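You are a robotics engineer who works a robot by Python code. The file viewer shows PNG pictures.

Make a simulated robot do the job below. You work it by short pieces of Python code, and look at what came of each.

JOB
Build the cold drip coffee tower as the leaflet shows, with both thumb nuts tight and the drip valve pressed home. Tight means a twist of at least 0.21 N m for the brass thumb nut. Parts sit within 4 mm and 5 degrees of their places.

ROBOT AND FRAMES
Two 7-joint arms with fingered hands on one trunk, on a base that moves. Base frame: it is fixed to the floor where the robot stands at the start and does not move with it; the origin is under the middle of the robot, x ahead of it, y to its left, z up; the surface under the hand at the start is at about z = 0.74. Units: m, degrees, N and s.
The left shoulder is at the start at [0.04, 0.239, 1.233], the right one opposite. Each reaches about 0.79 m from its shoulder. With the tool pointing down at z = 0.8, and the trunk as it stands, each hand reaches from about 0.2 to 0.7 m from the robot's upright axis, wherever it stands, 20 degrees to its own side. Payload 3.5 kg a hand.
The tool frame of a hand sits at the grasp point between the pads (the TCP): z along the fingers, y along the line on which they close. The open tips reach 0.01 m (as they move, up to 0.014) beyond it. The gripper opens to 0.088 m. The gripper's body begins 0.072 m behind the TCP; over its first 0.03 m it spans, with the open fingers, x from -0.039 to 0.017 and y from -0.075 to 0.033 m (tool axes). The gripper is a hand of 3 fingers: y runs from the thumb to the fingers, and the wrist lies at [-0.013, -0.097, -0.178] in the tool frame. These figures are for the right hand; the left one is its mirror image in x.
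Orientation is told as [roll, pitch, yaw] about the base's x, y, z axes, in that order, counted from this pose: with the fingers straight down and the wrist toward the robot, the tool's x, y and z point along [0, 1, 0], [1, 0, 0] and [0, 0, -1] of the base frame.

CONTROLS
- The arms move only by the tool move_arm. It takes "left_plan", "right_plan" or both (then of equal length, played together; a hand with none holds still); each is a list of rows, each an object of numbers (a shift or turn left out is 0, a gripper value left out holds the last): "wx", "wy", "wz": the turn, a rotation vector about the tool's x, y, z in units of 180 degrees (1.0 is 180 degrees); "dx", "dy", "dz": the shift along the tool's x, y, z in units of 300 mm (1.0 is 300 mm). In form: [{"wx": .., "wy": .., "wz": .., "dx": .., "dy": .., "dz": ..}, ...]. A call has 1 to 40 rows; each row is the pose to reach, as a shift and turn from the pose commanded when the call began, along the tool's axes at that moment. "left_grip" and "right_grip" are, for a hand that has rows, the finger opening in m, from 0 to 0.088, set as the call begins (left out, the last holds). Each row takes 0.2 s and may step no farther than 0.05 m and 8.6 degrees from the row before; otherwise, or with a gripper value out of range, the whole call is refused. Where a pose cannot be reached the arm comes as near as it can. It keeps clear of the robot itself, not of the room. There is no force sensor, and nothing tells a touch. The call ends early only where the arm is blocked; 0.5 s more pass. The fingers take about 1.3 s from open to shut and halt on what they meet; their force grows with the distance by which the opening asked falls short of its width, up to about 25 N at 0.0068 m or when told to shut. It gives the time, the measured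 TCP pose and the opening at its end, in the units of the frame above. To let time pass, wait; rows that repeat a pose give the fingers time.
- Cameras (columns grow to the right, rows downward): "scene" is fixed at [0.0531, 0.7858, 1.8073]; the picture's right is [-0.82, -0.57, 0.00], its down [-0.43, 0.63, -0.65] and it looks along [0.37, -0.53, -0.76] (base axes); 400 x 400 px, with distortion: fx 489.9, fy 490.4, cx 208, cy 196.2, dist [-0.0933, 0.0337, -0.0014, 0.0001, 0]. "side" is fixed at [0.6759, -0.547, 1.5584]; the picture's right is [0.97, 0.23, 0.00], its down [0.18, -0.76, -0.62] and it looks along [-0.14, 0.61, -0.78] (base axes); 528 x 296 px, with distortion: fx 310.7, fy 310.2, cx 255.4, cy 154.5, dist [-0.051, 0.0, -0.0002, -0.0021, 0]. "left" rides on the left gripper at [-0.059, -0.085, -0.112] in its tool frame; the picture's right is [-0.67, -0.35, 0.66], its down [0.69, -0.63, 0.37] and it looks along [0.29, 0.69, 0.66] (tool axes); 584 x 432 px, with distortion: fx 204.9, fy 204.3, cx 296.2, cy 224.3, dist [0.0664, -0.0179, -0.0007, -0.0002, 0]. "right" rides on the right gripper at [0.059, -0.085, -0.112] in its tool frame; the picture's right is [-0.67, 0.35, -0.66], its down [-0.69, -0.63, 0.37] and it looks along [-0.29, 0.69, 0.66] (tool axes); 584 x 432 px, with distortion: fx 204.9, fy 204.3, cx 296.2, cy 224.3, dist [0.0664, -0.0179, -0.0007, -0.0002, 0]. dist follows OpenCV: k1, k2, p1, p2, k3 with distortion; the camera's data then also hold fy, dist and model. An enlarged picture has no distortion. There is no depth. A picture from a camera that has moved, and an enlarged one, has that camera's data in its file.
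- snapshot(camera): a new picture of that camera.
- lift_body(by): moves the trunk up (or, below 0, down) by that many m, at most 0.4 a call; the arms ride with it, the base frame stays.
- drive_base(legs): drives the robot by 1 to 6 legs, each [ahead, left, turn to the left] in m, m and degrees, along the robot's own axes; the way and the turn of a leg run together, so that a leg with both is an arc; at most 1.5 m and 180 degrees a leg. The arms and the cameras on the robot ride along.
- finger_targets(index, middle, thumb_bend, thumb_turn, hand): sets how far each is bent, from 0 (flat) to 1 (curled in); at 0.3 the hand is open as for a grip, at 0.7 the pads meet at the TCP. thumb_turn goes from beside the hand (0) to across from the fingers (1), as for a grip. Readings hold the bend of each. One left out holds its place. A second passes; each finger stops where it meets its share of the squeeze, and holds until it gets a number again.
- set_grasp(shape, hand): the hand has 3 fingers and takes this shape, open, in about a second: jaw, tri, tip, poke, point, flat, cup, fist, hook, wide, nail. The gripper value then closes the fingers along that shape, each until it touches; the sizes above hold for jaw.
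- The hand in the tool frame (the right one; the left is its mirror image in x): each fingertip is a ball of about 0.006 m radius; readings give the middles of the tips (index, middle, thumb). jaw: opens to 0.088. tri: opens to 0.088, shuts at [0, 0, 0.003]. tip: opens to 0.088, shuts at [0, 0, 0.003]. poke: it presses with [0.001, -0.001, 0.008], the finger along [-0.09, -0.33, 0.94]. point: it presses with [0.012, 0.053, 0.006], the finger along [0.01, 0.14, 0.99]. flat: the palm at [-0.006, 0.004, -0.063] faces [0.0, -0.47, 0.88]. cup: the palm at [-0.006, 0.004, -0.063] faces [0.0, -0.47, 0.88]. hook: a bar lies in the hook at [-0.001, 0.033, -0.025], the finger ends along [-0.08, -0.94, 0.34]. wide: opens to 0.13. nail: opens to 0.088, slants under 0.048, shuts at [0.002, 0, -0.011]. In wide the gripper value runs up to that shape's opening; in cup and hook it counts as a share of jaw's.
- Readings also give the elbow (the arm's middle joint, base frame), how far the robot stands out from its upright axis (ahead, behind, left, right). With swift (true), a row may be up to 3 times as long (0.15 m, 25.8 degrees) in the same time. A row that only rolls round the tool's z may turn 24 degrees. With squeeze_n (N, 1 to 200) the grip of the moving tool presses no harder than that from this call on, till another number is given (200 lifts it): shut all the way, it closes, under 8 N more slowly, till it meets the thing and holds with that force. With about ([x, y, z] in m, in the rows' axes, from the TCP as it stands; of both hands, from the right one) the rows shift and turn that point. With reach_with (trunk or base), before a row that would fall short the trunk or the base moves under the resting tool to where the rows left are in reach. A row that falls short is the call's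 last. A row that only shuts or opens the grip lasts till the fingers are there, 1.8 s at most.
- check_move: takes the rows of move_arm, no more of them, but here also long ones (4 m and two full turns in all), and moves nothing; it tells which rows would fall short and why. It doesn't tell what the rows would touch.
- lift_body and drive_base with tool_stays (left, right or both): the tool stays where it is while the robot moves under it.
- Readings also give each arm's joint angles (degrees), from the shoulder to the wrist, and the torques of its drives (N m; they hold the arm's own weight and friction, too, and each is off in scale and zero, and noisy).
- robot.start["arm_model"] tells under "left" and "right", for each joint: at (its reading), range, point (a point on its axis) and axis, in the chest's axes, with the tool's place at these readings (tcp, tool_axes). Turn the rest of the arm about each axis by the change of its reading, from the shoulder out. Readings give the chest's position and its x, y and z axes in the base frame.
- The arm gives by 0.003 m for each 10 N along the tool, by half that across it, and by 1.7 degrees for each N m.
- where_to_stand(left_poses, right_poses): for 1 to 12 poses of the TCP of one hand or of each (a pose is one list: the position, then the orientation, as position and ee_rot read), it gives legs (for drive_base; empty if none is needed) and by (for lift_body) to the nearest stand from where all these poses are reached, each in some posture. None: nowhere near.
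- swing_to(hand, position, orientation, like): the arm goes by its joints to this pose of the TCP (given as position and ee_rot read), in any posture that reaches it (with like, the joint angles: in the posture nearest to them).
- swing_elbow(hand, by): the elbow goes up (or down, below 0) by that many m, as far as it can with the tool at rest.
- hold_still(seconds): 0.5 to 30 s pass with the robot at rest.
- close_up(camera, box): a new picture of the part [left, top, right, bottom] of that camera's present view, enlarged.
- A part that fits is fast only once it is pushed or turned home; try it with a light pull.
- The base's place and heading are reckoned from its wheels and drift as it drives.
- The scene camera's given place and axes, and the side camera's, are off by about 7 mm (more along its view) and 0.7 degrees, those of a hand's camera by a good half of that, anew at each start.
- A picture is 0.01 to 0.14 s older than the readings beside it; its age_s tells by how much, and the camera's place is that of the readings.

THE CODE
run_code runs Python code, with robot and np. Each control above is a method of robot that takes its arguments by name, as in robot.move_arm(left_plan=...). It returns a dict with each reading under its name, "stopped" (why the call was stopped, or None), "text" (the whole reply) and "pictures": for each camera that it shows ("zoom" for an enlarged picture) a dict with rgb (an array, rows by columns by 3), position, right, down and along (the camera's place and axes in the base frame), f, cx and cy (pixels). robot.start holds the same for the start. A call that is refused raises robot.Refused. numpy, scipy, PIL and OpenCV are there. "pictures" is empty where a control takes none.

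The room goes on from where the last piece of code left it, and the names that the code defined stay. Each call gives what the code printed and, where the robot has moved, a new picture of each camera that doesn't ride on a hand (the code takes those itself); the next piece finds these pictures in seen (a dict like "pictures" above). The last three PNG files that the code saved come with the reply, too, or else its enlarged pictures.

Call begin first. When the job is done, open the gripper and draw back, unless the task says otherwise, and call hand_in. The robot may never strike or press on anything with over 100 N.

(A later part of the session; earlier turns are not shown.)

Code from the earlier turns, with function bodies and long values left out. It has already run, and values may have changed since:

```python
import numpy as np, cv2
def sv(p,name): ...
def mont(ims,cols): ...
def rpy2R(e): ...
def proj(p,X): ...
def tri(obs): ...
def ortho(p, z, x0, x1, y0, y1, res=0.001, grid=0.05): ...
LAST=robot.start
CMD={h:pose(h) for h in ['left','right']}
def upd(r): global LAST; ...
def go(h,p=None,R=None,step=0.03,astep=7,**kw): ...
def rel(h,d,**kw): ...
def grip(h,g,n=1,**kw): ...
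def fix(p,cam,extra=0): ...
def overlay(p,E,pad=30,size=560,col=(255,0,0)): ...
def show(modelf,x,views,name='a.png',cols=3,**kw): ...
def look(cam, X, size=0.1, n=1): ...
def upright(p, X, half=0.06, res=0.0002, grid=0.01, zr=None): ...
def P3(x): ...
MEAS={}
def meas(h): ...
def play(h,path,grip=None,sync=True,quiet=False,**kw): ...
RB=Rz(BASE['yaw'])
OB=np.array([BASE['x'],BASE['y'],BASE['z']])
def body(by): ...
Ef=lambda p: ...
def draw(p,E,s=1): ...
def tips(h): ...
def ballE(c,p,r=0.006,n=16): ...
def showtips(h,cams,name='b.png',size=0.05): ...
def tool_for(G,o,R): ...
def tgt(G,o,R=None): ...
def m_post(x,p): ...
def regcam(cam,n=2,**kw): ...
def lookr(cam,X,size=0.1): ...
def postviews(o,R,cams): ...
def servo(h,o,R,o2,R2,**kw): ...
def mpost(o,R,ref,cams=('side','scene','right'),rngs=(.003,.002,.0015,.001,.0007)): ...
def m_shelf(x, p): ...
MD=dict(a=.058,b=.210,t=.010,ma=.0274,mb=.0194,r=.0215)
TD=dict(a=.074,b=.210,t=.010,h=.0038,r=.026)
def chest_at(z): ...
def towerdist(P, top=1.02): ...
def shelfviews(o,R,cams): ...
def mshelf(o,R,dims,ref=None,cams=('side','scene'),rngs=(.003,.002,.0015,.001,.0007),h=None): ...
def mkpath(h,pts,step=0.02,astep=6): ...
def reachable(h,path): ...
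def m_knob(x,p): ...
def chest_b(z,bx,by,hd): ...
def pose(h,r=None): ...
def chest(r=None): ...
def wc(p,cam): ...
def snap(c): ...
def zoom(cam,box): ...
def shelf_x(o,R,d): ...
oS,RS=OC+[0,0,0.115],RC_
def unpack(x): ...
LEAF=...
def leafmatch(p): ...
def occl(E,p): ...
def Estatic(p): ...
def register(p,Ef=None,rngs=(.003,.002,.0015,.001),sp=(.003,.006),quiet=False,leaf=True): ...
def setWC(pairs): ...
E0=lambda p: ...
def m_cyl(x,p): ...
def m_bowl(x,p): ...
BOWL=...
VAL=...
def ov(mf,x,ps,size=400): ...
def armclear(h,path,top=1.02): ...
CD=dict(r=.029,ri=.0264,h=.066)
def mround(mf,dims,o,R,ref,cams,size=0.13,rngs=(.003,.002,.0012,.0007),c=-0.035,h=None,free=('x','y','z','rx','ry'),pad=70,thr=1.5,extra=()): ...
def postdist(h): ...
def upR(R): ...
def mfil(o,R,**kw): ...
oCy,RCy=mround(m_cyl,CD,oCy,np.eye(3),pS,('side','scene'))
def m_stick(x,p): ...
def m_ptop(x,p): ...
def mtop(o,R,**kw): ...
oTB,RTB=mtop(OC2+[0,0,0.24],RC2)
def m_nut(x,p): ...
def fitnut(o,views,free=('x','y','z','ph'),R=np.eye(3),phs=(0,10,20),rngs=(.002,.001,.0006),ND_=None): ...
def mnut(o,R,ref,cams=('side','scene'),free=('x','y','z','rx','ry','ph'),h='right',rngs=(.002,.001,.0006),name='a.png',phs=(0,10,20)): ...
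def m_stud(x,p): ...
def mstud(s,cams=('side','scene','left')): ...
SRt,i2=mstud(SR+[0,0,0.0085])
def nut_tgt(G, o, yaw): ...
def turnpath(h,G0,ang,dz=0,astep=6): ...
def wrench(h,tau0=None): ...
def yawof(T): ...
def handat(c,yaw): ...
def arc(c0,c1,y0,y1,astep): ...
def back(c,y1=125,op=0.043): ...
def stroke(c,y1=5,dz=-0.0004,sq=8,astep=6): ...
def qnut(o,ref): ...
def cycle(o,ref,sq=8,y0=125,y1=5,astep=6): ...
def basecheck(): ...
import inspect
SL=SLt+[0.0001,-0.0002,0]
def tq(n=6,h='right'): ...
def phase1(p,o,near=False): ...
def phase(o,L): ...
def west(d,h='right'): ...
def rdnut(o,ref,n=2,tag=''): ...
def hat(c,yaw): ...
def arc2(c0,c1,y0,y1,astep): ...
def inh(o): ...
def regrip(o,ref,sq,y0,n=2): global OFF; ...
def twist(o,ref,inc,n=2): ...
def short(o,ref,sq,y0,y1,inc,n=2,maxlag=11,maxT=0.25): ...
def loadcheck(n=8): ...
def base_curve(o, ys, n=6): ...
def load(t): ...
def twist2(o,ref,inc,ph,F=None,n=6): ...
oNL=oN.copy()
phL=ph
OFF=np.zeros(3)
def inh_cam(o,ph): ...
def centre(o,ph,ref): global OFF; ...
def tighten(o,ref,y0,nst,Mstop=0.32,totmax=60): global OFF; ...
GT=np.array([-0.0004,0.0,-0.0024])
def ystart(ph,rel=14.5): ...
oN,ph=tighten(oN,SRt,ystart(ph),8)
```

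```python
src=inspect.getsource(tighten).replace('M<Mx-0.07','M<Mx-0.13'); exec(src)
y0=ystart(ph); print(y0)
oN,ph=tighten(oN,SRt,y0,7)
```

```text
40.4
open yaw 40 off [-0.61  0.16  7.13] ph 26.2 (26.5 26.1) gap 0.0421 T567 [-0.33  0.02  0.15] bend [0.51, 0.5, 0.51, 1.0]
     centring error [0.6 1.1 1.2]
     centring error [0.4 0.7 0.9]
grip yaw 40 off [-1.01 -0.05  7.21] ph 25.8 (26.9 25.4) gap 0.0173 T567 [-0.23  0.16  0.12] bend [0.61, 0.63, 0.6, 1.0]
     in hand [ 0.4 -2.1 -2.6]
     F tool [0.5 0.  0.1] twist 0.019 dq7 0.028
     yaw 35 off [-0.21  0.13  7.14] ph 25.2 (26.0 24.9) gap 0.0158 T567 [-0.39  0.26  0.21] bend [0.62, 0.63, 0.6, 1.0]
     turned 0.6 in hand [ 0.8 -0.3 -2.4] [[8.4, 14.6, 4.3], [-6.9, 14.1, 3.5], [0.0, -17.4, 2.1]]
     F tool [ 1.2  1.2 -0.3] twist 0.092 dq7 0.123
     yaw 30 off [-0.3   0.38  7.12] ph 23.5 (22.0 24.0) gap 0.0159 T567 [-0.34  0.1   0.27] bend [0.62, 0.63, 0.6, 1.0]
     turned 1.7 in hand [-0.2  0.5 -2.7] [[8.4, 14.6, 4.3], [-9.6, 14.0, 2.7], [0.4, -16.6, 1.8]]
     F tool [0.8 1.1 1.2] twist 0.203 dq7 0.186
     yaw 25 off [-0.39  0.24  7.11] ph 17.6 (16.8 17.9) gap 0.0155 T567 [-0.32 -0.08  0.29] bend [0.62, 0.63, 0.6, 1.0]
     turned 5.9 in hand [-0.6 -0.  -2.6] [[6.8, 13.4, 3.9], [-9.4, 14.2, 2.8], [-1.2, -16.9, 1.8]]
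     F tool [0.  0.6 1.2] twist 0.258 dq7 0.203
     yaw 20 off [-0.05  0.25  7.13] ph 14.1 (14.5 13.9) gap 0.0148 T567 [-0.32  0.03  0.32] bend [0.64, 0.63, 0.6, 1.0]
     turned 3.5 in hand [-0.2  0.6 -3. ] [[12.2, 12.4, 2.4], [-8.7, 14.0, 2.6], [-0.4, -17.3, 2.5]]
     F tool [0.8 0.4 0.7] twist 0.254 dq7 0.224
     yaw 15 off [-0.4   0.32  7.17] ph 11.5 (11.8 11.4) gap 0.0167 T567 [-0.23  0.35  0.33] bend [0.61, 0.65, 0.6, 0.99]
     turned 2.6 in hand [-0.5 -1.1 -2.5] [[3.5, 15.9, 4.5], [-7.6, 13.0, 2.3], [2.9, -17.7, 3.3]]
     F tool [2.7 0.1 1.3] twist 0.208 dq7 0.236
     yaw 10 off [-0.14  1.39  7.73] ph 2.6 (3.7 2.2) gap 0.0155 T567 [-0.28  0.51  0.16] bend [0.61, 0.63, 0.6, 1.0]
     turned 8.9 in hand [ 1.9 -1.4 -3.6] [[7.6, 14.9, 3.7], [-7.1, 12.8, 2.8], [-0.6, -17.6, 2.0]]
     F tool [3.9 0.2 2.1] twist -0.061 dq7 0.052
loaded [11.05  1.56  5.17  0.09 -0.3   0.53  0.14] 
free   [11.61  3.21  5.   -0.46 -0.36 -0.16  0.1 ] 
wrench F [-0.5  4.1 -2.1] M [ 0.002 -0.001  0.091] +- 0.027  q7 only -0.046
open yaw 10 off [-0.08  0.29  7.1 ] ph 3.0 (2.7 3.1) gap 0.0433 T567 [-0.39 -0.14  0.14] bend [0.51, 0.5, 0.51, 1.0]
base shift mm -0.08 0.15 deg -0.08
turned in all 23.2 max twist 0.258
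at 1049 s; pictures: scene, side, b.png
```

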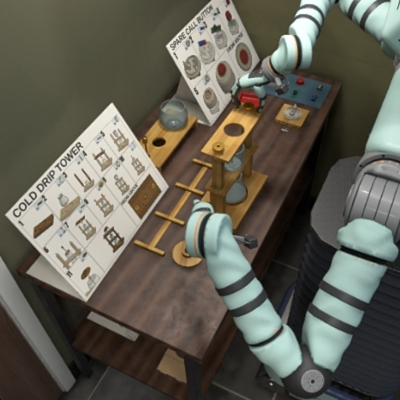

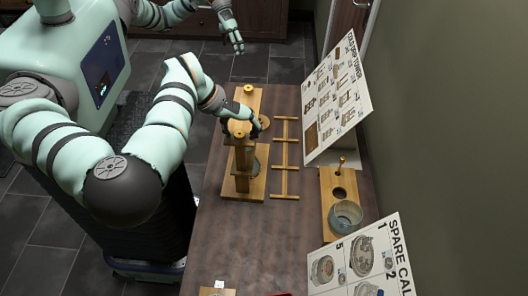

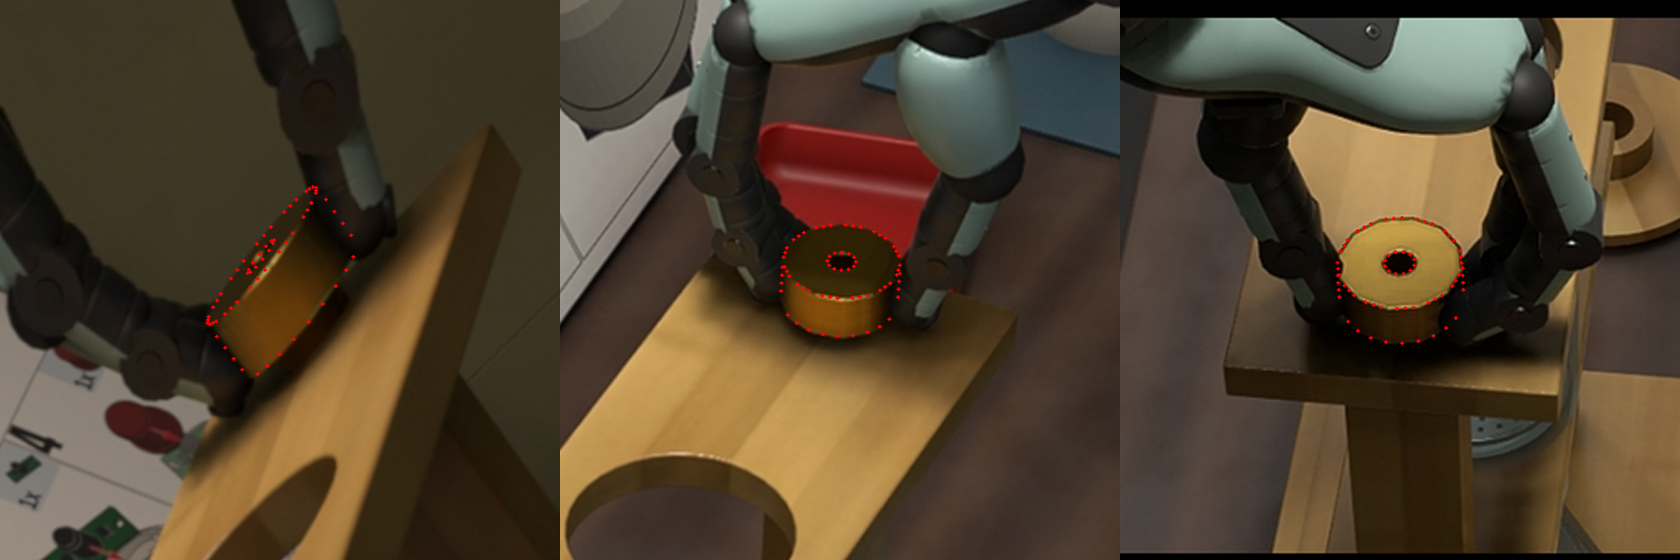

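```python
y0=ystart(ph); print(y0)
oN,ph=tighten(oN,SRt,y0,5,Mstop=0.305,totmax=11)
```

```text
47.5
open yaw 48 off [-0.13  0.26  7.03] ph 3.1 (2.5 3.3) gap 0.0433 T567 [-0.29  0.21  0.15] bend [0.51, 0.5, 0.51, 1.0]
     centring error [ 0.7 -0.5 -0.2]
     centring error [-0.4  0.4 -0.1]
grip yaw 48 off [-0.08  0.23  7.05] ph 2.9 (2.9 2.8) gap 0.0189 T567 [-0.26  0.26  0.12] bend [0.62, 0.62, 0.6, 1.0]
     in hand [-0.5  0.3 -2.5]
     F tool [ 0.4  0.5 -0.4] twist 0.007 dq7 0.027
     yaw 42 off [0.24 0.22 7.08] ph 2.3 (2.8 2.1) gap 0.0177 T567 [-0.37  0.17  0.22] bend [0.62, 0.62, 0.6, 1.0]
     turned 0.6 in hand [ 0.4 -0.9 -3. ] [[6.8, 15.2, 2.6], [-7.8, 15.0, 2.4], [-1.7, -17.4, 2.5]]
     F tool [ 0.2  0.7 -0.8] twist 0.135 dq7 0.127
     yaw 38 off [1.42 0.18 7.19] ph 1.8 (1.9 1.7) gap 0.0175 T567 [-0.41 -0.17  0.27] bend [0.62, 0.62, 0.6, 1.0]
     turned 0.5 in hand [-1.6  0.9 -2.8] [[6.6, 15.5, 2.8], [-9.1, 15.4, 2.2], [-1.1, -16.6, 1.3]]
     F tool [-1.2 -0.5 -1.5] twist 0.265 dq7 0.181
     yaw 32 off [1.14 0.26 7.23] ph 28.1 (28.6 27.9) gap 0.0179 T567 [-0.38 -0.08  0.36] bend [0.62, 0.62, 0.6, 1.0]
     turned 3.7 in hand [-0.7  0.9 -2.5] [[6.6, 15.5, 2.8], [-9.1, 15.4, 2.2], [1.1, -16.5, 2.5]]
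     F tool [-0.3  0.6  0.2] twist 0.350 dq7 0.275
loaded [11.18  4.06  5.32 -0.67 -0.4  -0.19  0.3 ] 
free   [11.04  3.54  5.2  -0.19 -0.32  0.01  0.09] 
wrench F [ 0.4 -0.8  0.7] M [-0.001 -0.001 -0.299] +- 0.027  q7 only -0.272
open yaw 32 off [-0.48 -0.    7.11] ph 26.2 (26.2 26.3) gap 0.0437 T567 [-0.31 -0.01  0.05] bend [0.5, 0.5, 0.5, 1.0]
base shift mm -0.08 0.15 deg -0.1
turned in all 6.9 max twist 0.35
at 1076 s; pictures: scene, side, b.png
```

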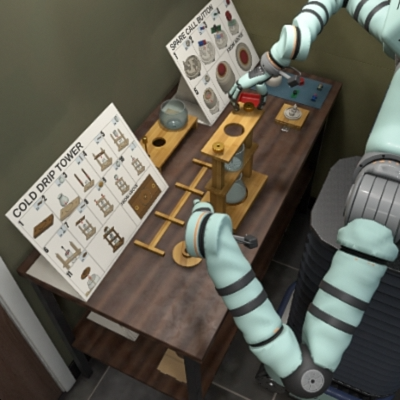

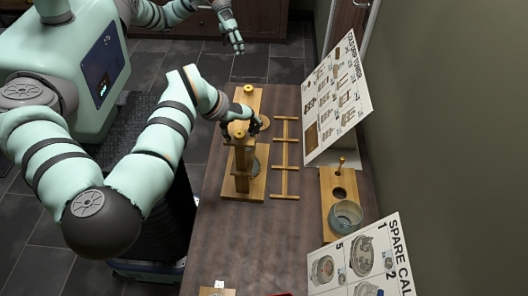

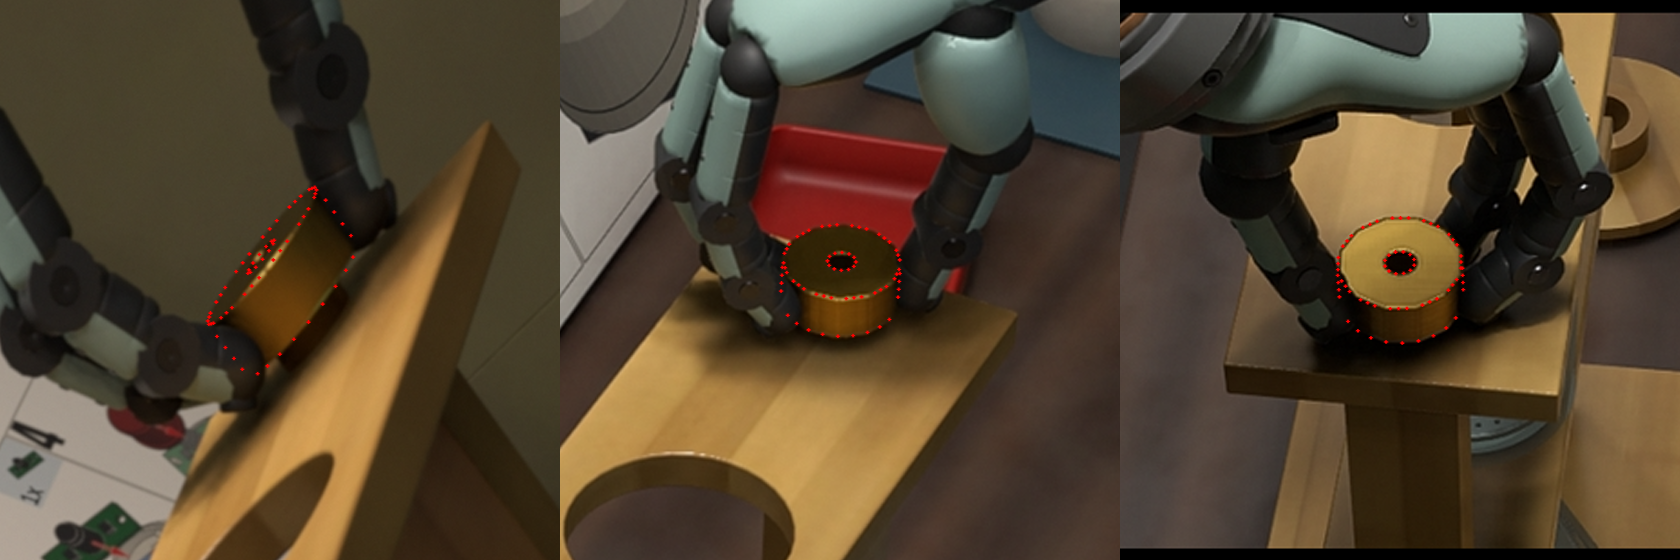

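```python
oNR=oN.copy(); phR=ph
rel('right',[0,0,0.04],step=0.012)
go('right',[0.60,-0.20,1.08],[0,0,45])
o,p_,t,L,x=rdnut(oNL,SL,0,'left nut'); print('was',phL)
oTB1,RTB1=mshelf(oTB,RTB,TD,OB,cams=('side','scene','left'))
oS1,RS1=mshelf(oS,RB,MD,OB,cams=('side','scene','left'))
oCy1,RCy1=mround(m_cyl,CD,oCy,np.eye(3),OB,('side','scene','left'))
print(BOWL, VAL)
```

```text
right t 1077.6 pos [ 0.5246 -0.0766  1.0582] rot [ 0.1 -0.3 32.8] gap 0.0437 err [-1.6 -0.2  0.5] [ 0.28 -0.23  0.31] q [ 91  66 -68 133  91 -85  93] T [10.94, 3.48, 5.11, -1.14, -0.32, 0.06, 0.08]
right t 1079.1 pos [ 0.5989 -0.201   1.0827] rot [ 0.3 -0.2 45.1] gap 0.0437 err [-1.1 -1.   2.7] [0.36 0.06 0.12] q [ 78  86 -58 117 111 -67  35] T [10.63, 4.38, 5.56, -0.74, -0.11, 0.23, 0.1]
left nut yaw 45 off [0.36 0.28 6.59] ph 24.5 (24.0 25.2) gap 0.0437 T567 [-0.11  0.23  0.1 ] bend [0.5, 0.5, 0.5, 1.0]
was 24.6
shelf off mm [ -0.   -0.1 239.2] deg [-0.05  0.01 -0.19] score 0.43
shelf off mm [  0.4  -0.1 114.6] deg [-0.18  0.09 -0.25] score 0.25
off mm [  1.    0.8 181.4] axis [0.001 0.002 1.   ] tilt 0.14 score 0.35
{'x': np.float64(0.8224686183495697), 'y': np.float64(-0.1290762858367652), 'z': np.float64(0.8483365514041564), 'R0': array([[1., 0., 0.],
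       [0., 1., 0.],
       [0., 0., 1.]]), 'r': np.float64(0.03803238113547814), 'ri': np.float64(0.03493249069236099), 'rb': np.float64(0.04610635691583128)} {'x': np.float64(0.7983709458299316), 'y': np.float64(0.037601048383371895), 'z': np.float64(0.8597932334707945), 'R0': array([[1., 0., 0.],
       [0., 1., 0.],
       [0., 0., 1.]]), 'rx': np.float64(-0.025859677645358587), 'ry': np.float64(0.21294455399180748), 'rk': np.float64(0.007111522955592154), 'hk': np.float64(0.020115509343308885), 'rr': np.float64(0.002613875212174935), 'Lr': 0.075}
at 1079 s; pictures: scene, side, a.png
```

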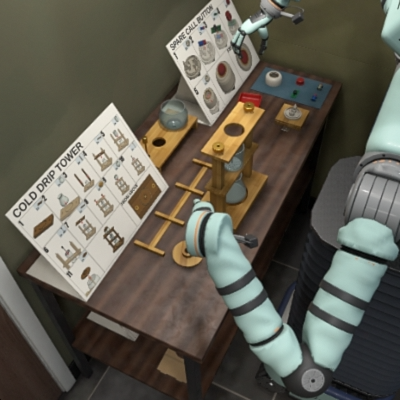

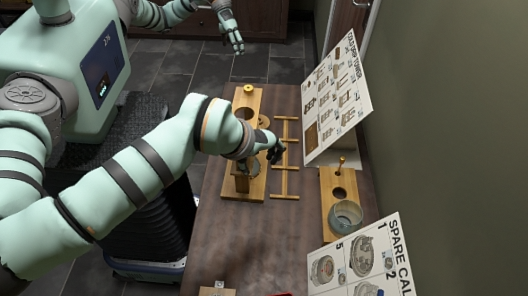

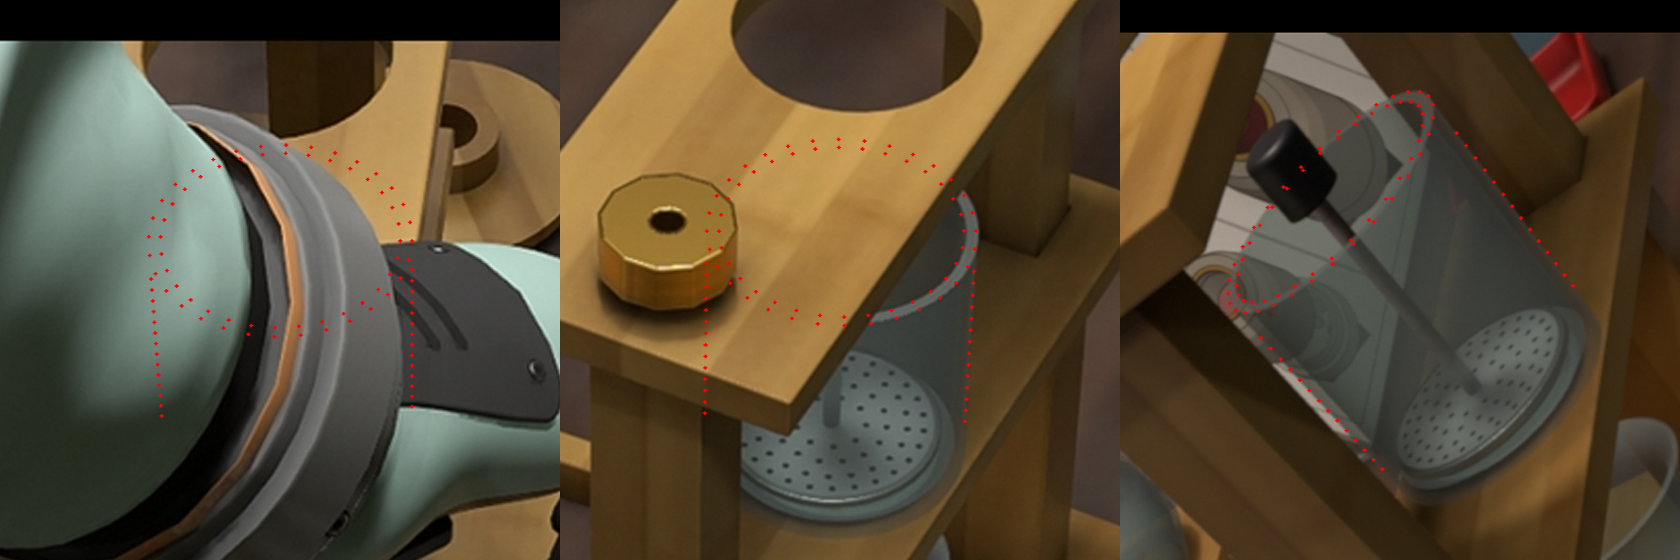

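```python
oTB,RTB=oTB1,RTB1
oB=P3(BOWL)
r=upd(robot.set_grasp(shape='jaw',hand='right'))
T=rpy2R([0,0,25])
path=mkpath('right',[([0.72,-0.20,0.97],T)])
print(reachable('right',path+[(oB+[0,0,0.05],T),(oB+[0,0,-0.03],T)])); armclear('right',path+[(oB+[0,0,0.05],T),(oB+[0,0,-0.03],T)],1.03)
play('right',path,grip=0.088)
L=[look(c,oB+[0,0,-0.04],0.14) for c in ('side','scene','right','left')]
sv(mont([draw(p,m_bowl(BOWL,p)) for p in L],2),'a.png')
```

```text
True
model: least arm-axis distance to tower 0.132, worst ik 0.0001, elbow y -0.50..-0.25 [ 73.  22. -63.  22.  91. -43.   4.]
right t 1082.5 pos [ 0.7222 -0.2001  0.9687] rot [-0.4  0.1 25. ] gap 0.0866 err [ 2.2 -0.1 -1.3] [-0.37 -0.08  0.04] q [ 73  66 -66  92  86 -62  48] T [13.22, 6.37, 5.75, 0.37, -0.06, 0.31, 0.07]
at 1082 s; pictures: scene, side, a.png
```

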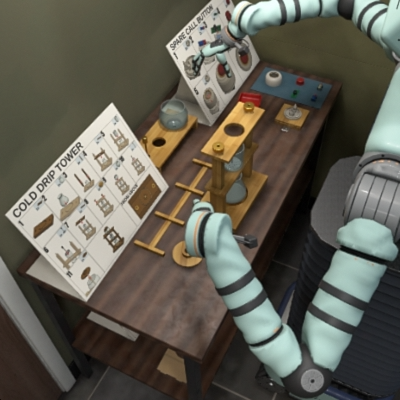

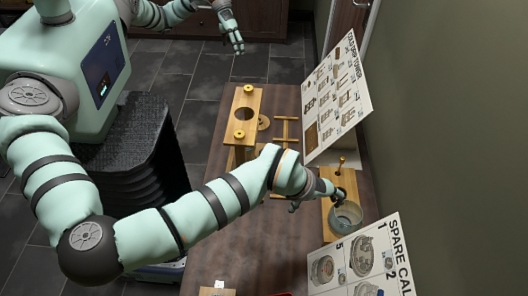

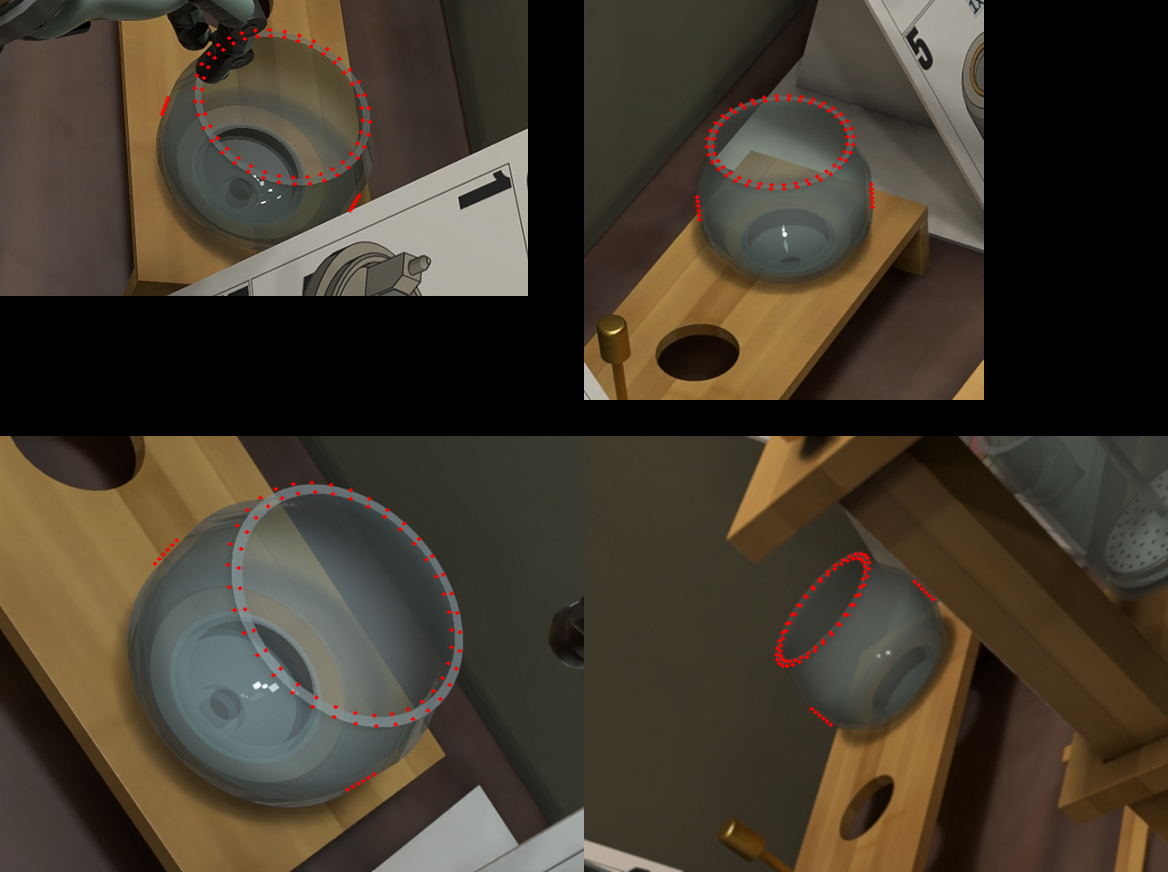

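```python
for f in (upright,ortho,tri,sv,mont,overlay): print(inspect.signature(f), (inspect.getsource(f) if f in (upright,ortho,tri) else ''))
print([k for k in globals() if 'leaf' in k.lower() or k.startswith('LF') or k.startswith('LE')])
p=lookr('left',oB+[0,0,-0.035],0.11)
v=oB-p['position']; v[2]=0; v/=np.linalg.norm(v); u=np.array([v[1],-v[0],0])
def plane(p,o,u,w,U,W,s=0.00015):
    a=np.arange(U[0],U[1],s); b=np.arange(W[1],W[0],-s); A,B=np.meshgrid(a,b)
    X=o+A[...,None]*u+B[...,None]*w; q=proj(p,X.reshape(-1,3)).reshape(A.shape+(2,)).astype(np.float32)
    return cv2.remap(np.ascontiguousarray(p['rgb']),q[...,0],q[...,1],cv2.INTER_CUBIC)
im=plane(p,oB,u,np.array([0,0,1.]),(-0.06,0.06),(-0.1,0.02)).astype(float)
im=np.clip((im-20)*2.2,0,255).astype(np.uint8)
for k in range(-6,7): im[::8,int((k*0.01+0.06)/0.00015)%800]=(255,0,0)
for k in range(0,11): im[int((k*0.01+0.02)/0.00015)%800,::8]=(255,0,0)
sv(im,'a.png'); print(p['position'],np.degrees(np.arctan2(p['position'][2]-oB[2]+0.035,np.linalg.norm((p['position']-oB)[:2]))))
```

```text
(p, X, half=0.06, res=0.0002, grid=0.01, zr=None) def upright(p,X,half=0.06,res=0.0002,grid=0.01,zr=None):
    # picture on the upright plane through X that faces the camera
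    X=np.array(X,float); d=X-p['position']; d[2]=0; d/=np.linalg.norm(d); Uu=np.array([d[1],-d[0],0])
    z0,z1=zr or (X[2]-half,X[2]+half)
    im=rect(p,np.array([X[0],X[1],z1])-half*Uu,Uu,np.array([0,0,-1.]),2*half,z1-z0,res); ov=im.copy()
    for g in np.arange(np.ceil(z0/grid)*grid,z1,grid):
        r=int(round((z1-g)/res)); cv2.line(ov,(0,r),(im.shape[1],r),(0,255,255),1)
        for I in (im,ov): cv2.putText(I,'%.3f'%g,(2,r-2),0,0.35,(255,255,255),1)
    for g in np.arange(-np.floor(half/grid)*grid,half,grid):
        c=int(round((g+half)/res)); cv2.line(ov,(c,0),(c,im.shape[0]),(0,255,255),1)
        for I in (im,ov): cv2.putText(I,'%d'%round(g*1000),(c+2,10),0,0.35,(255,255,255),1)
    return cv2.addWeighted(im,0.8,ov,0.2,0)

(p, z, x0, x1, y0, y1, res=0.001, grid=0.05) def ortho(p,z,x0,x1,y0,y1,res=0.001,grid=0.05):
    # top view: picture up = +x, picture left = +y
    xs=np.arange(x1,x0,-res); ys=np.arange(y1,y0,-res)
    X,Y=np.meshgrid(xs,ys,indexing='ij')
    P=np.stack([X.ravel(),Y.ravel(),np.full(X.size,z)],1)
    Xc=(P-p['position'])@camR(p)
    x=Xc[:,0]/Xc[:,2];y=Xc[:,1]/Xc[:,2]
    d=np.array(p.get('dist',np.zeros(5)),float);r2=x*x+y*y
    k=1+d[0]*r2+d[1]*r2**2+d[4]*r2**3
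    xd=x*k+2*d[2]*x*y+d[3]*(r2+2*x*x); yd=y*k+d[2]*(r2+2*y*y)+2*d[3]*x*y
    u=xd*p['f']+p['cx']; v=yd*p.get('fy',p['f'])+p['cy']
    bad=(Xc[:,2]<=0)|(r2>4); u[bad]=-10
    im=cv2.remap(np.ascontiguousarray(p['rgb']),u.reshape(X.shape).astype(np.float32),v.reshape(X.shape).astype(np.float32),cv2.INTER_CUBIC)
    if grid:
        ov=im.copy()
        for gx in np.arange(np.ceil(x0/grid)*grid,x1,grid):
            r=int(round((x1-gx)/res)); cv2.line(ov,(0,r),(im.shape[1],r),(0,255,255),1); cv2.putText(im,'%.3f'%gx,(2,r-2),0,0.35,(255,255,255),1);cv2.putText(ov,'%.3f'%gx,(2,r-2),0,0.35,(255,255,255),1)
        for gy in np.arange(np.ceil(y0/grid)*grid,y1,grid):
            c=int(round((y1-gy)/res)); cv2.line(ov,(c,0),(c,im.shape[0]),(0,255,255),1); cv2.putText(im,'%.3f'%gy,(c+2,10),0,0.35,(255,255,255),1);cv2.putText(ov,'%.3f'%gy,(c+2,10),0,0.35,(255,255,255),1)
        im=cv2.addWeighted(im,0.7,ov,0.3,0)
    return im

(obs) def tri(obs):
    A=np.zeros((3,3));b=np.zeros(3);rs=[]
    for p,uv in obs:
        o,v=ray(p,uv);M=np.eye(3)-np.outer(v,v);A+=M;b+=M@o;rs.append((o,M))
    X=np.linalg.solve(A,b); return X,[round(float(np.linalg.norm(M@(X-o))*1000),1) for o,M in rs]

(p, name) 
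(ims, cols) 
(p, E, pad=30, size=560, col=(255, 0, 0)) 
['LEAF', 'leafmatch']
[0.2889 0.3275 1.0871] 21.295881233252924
at 1082 s; pictures: a.png
```

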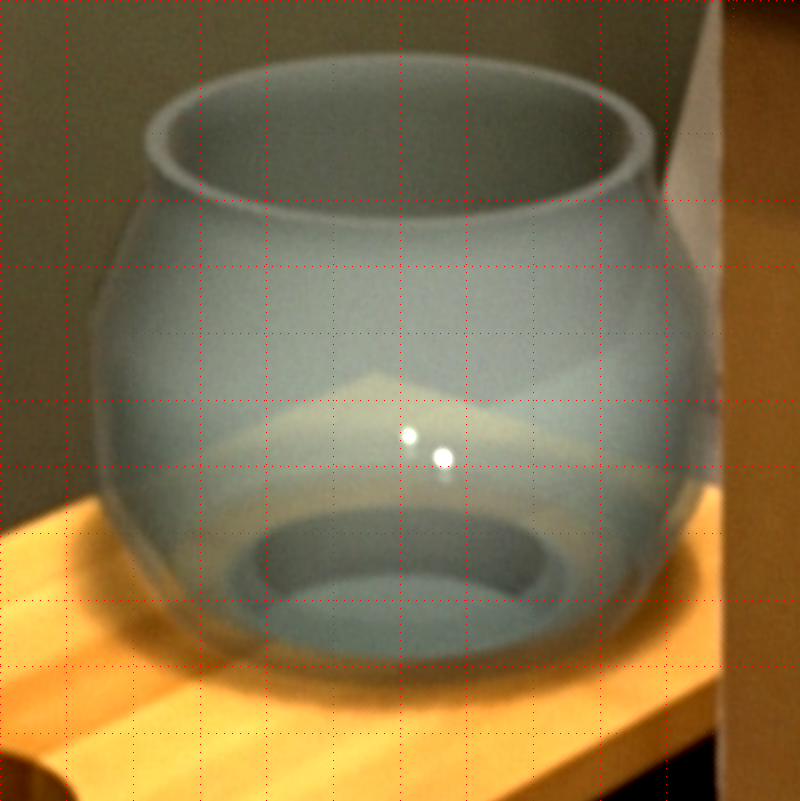

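```python
ps=fix(robot.snapshot(camera='side')['pictures']['side'],'side'); pc=fix(robot.snapshot(camera='scene')['pictures']['scene'],'scene')
print('leaflet2 top-left',tri([(ps,(397.5,211)),(pc,(168,42))]))
print('leaflet2 bottom-left',tri([(ps,(307,254)),(pc,(212,124))]))
print('leaflet1 top-right',tri([(ps,(371,111)),(pc,(112,103))]))
print('leaflet1 bottom-right',tri([(ps,(303,165)),(pc,(167,188))]))
print('leaflet1 top-left',tri([(ps,(351,29)),(pc,(5,214))]))
print(type(LEAF), LAST['chest position'])
sv(mont([cv2.resize(ps['rgb'],None,fx=2,fy=2),cv2.resize(pc['rgb'],None,fx=2,fy=2)],2),'a.png')
```

```text
leaflet2 top-left (array([ 0.8851, -0.2061,  1.0148]), [0.3, 0.3])
leaflet2 bottom-left (array([ 0.7392, -0.2236,  0.7494]), [0.2, 0.2])
leaflet1 top-right (array([0.8404, 0.0946, 1.0022]), [1.8, 1.8])
leaflet1 bottom-right (array([0.6923, 0.0784, 0.7425]), [2.1, 2.1])
leaflet1 top-left (array([0.7798, 0.5089, 1.0029]), [3.1, 3.1])
<class 'dict'> [0.0986, -0.0406, 1.1767]
at 1082 s; pictures: none, as the robot has not moved
```

```python
body(-0.06)
r=upd(robot.set_grasp(shape='wide',hand='right')); print(LAST['right_finger_gap'],LAST['right_fingertips'])
grip('right',0.115); print(LAST['right_finger_gap'],LAST['right_fingertips'])
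T=rpy2R([0,0,18])
path=mkpath('right',[([0.78,-0.135,0.93],T),(oB+[0,0,0.035],T)])
full=path+[(oB+[0,0,-0.036],T)]
ok=reachable('right',full); armclear('right',full,1.03)
if ok:
    play('right',path)
    showtips('right',('side','scene','right'))
```

```text
None [0.1199, -0.0382, 1.1147] [0.973, 0.1418, -0.182] [-0.191, 0.263] [0.0918, -0.0418, 8.5]
left t 1084.1 pos [0.4001 0.2986 1.0001] rot [  0.   -9.8 -44.9] gap 0.0834 err [ 1.  -0.9  0.8] [0.07 0.03 0.04] q [   6   62   34  135  131 -101   18] T [4.41, 7.92, 4.76, -0.52, 0.06, 0.56, -0.03]
right t 1084.1 pos [ 0.7219 -0.2006  0.9701] rot [-0.5 -0.1 25. ] gap 0.0866 err [ 0.1 -0.5  1.1] [-0.12 -0.24 -0.05] q [ 81  73 -62  99  93 -70  52] T [12.39, 5.02, 5.97, -0.47, -0.15, 0.27, 0.03]
0.1285 [[0.0049, 0.0701, -0.0112], [-0.0088, 0.0706, -0.01], [-0.0013, -0.0693, -0.0118]]
right t 1086.3 pos [ 0.7234 -0.2003  0.968 ] rot [-0.5 -0.  25. ] gap 0.1186 err [ 1.6  0.3 -2. ] [-0.03  0.09 -0.01] q [ 81  73 -62  99  93 -70  52] T [12.81, 5.61, 6.14, -0.43, -0.18, 0.25, 0.09]
0.1186 [[0.0047, 0.0618, -0.005], [-0.0092, 0.0628, -0.0047], [0.0, -0.0631, -0.007]]
model: least arm-axis distance to tower 0.160, worst ik 0.0002, elbow y -0.45..-0.33 [ 77.  40. -68.  57.  76. -54.  45.]
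right t 1088.6 pos [ 0.8235 -0.1271  0.8823] rot [ 0.1  0.2 17.8] gap 0.1173 err [ 1.   2.  -1.1] [ 0.09  0.19 -0.23] q [ 82  45 -66  64  82 -64  48] T [16.57, 5.67, 5.06, 0.98, -0.2, 0.29, 0.12]
at 1089 s; pictures: scene, side, b.png
```

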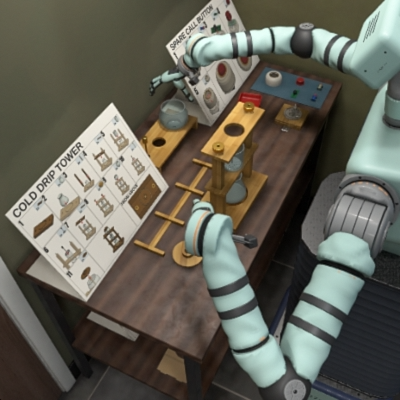

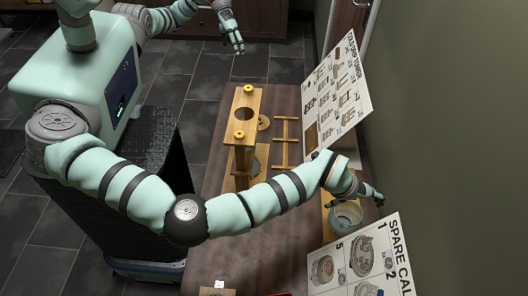

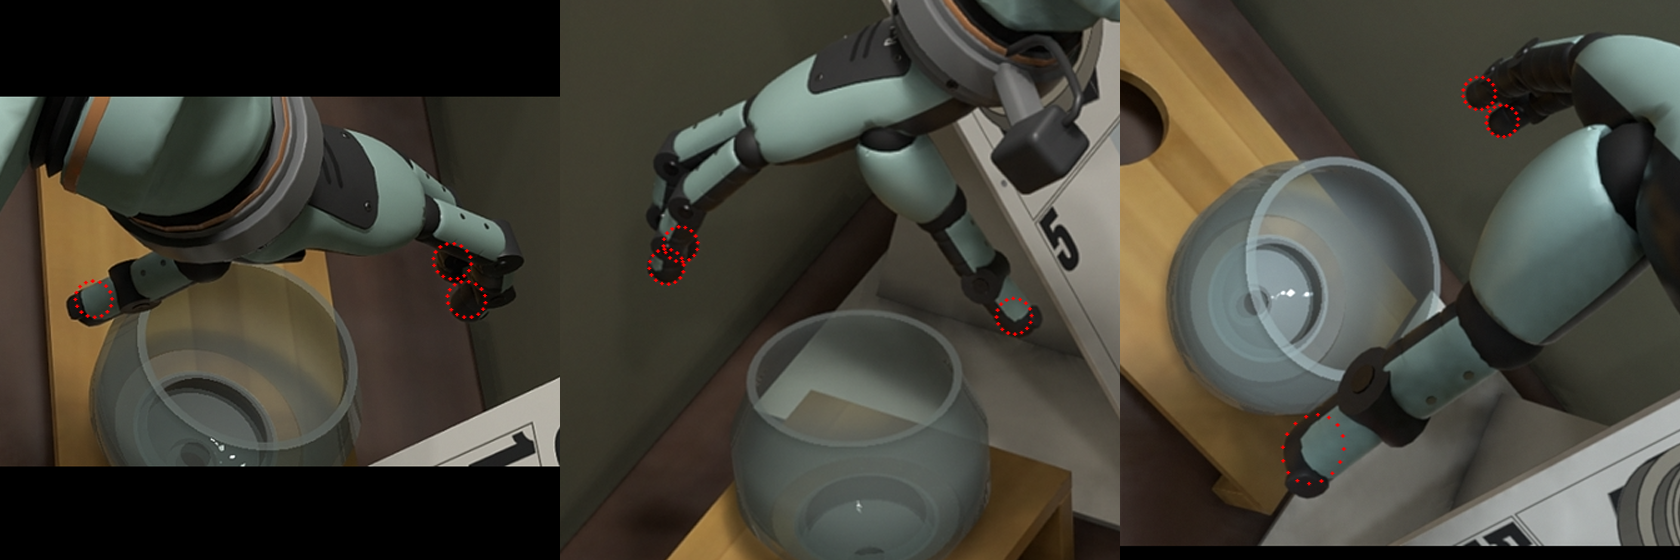

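```python
grip('right',0.092); print(LAST['right_finger_gap'],LAST['right_fingertips'])
q=regcam('left',3)
def handview(cam,prof=None,c=None):
    p0,T_=MEAS['right']; p=lookr(cam,p0+[0,0,0.02],0.16)
    im=plane(p,p0,-T_[:,1] if cam!='side' else T_[:,1],-T_[:,2],(-0.085,0.085),(-0.06,0.1),0.00022).astype(float)
    im=np.ascontiguousarray(np.clip((im-5)*1.6,0,255).astype(np.uint8))
    for k in range(-8,9): im[::6,int((k*0.01+0.085)/0.00022)]=(255,0,0) if k else (255,255,0)
    for k in range(-5,10): im[int((0.1-k*0.01)/0.00022),::6]=(255,0,0) if k else (255,255,0)
    return im
sv(mont([handview('scene'),handview('left')],2),'a.png')
```

```text
right t 1089.7 pos [ 0.8234 -0.127   0.8826] rot [ 0.1  0.  17.7] gap 0.0932 err [0.1 0.5 0.1] [-0.03 -0.09 -0.07] q [ 82  45 -66  64  82 -63  49] T [16.62, 5.17, 5.2, 0.8, -0.12, 0.17, 0.1]
0.0932 [[0.0054, 0.0509, 0.001], [-0.0095, 0.0524, 0.002], [0.0, -0.0527, -0.0004]]
reg world mm [-1.7  0.2 -0.1] deg [ 0.12 -0.01  0.19] n 334 74 med 0.29 0.07
at 1090 s; pictures: scene, side, a.png
```

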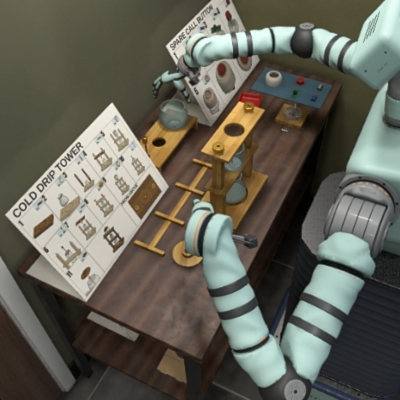

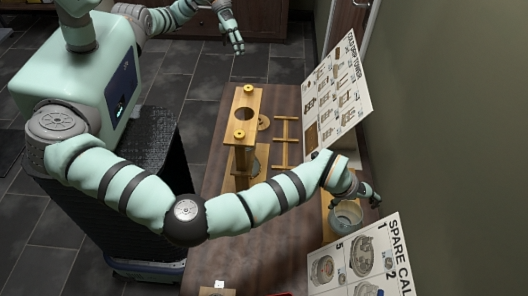

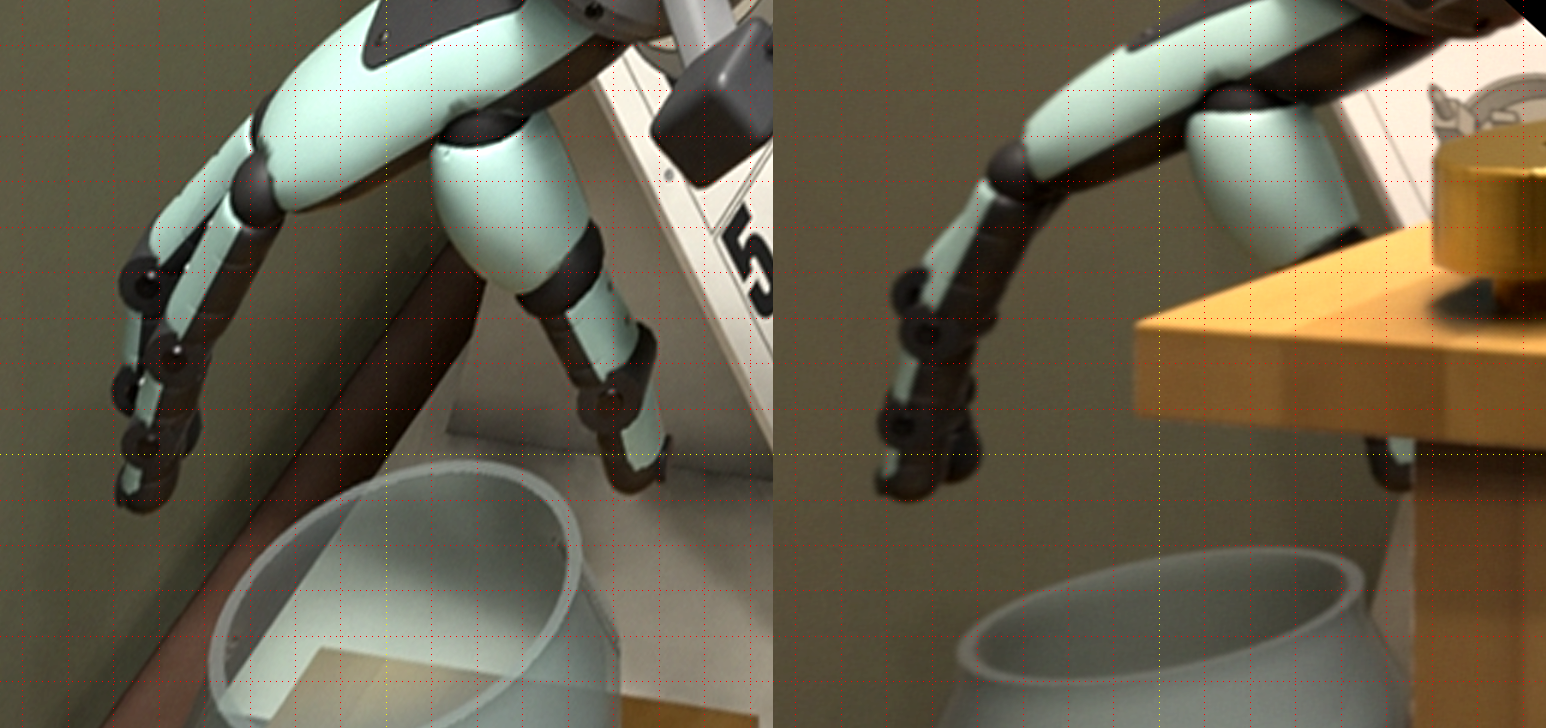

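```python
grip('right',0.075); print(LAST['right_finger_gap'],LAST['right_fingertips'])
a=handview('scene')
upd(robot.set_grasp(shape='jaw',hand='right')); grip('right',0.075); print(LAST['right_finger_gap'],LAST['right_fingertips'])
b=handview('scene')
sv(mont([a,b],2),'a.png')
```

```text
right t 1091.0 pos [ 0.8233 -0.127   0.8826] rot [ 0.1  0.  17.7] gap 0.0739 err [0.  0.5 0.1] [-0.02 -0.09 -0.07] q [ 82  45 -66  64  82 -63  49] T [17.19, 5.39, 5.59, 0.87, -0.14, 0.21, 0.11]
0.0739 [[0.0055, 0.0368, 0.0046], [-0.009, 0.0391, 0.0037], [-0.0004, -0.0358, 0.0035]]
right t 1092.6 pos [ 0.8233 -0.127   0.8826] rot [ 0.1  0.  17.7] gap 0.0775 err [0.  0.5 0.1] [-0.02 -0.09 -0.07] q [ 82  45 -66  64  82 -63  49] T [16.59, 5.03, 5.01, 0.7, -0.18, 0.22, 0.05]
0.0775 [[0.0052, 0.044, 0.0035], [-0.0085, 0.0456, 0.0031], [0.0003, -0.0444, 0.0027]]
at 1093 s; pictures: scene, side, a.png
```

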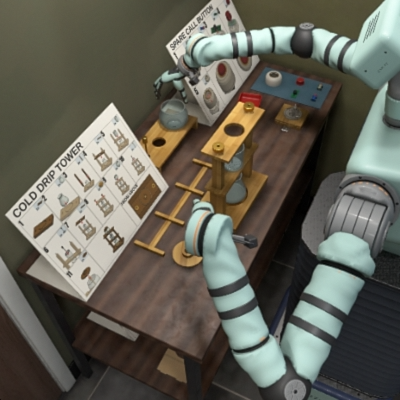

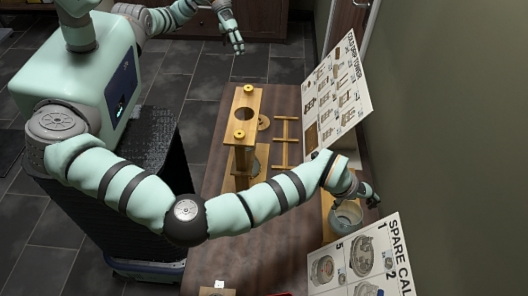

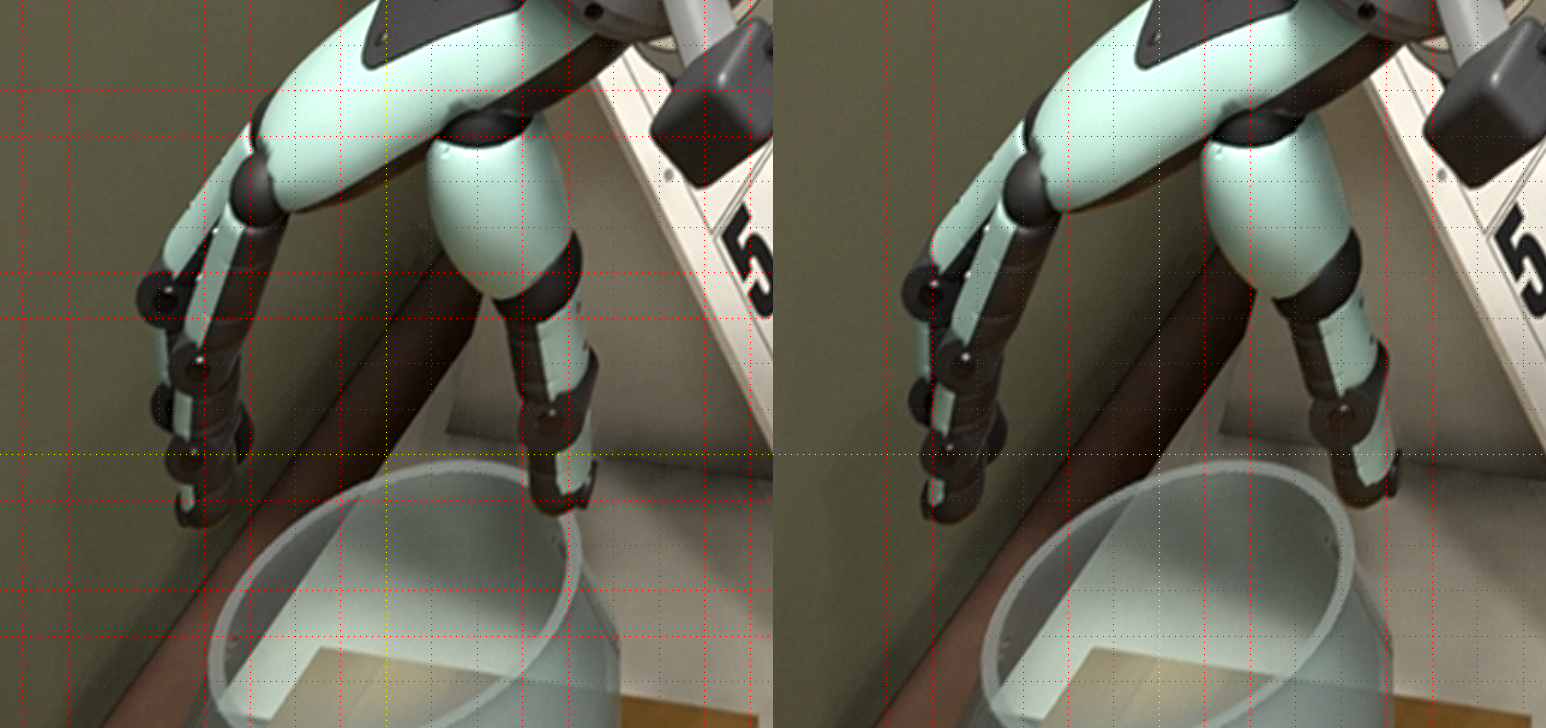

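```python
upd(robot.set_grasp(shape='wide',hand='right')); grip('right',0.094,quiet=True)
BD={k:BOWL[k] for k in ('r','ri','rb')}
oB,RBw=mround(m_bowl,BD,oB,np.eye(3),oB,('side','scene','left'),free=('x','y','z'),h='right')
GB=np.array([-0.001,0.002,-0.001])
pg=oB-T@GB
go('right',pg+[0,0,0.012],T,step=0.01)
go('right',pg,T,step=0.006,sync=False)
print(((tips('right')-oB)@T*1000).round(1).tolist())
showtips('right',('side','scene','left'))
```

```text
off mm [ 0.  -0.3 -0.5] axis [0. 0. 1.] tilt 0.0 score 0.67
  tips [[7.6, 53.6, -33.4], [-7.0, 54.9, -32.1], [2.4, -53.0, -36.0]]
right t 1096.0 pos [ 0.82   -0.1295  0.8589] rot [ 0.   0.  17.8] gap 0.0925 err [-0.3 -0.5  0.1] [ 0.03  0.06 -0.24] q [ 80  44 -66  63  79 -61  49] T [16.26, 5.02, 5.23, 0.74, -0.12, 0.22, 0.1]
right t 1096.8 pos [ 0.8209 -0.1293  0.8466] rot [ 0.   0.2 18.2] gap 0.0925 err [ 0.6 -0.3 -0.3] [-0.03  0.15  0.24] q [ 79  43 -66  62  78 -59  47] T [16.3, 5.4, 5.25, 1.1, -0.17, 0.26, 0.1]
[[6.4, 50.6, 2.7], [-8.2, 52.0, 4.0], [0.3, -54.9, 0.9]]
at 1097 s; pictures: scene, side, a.png, b.png
```

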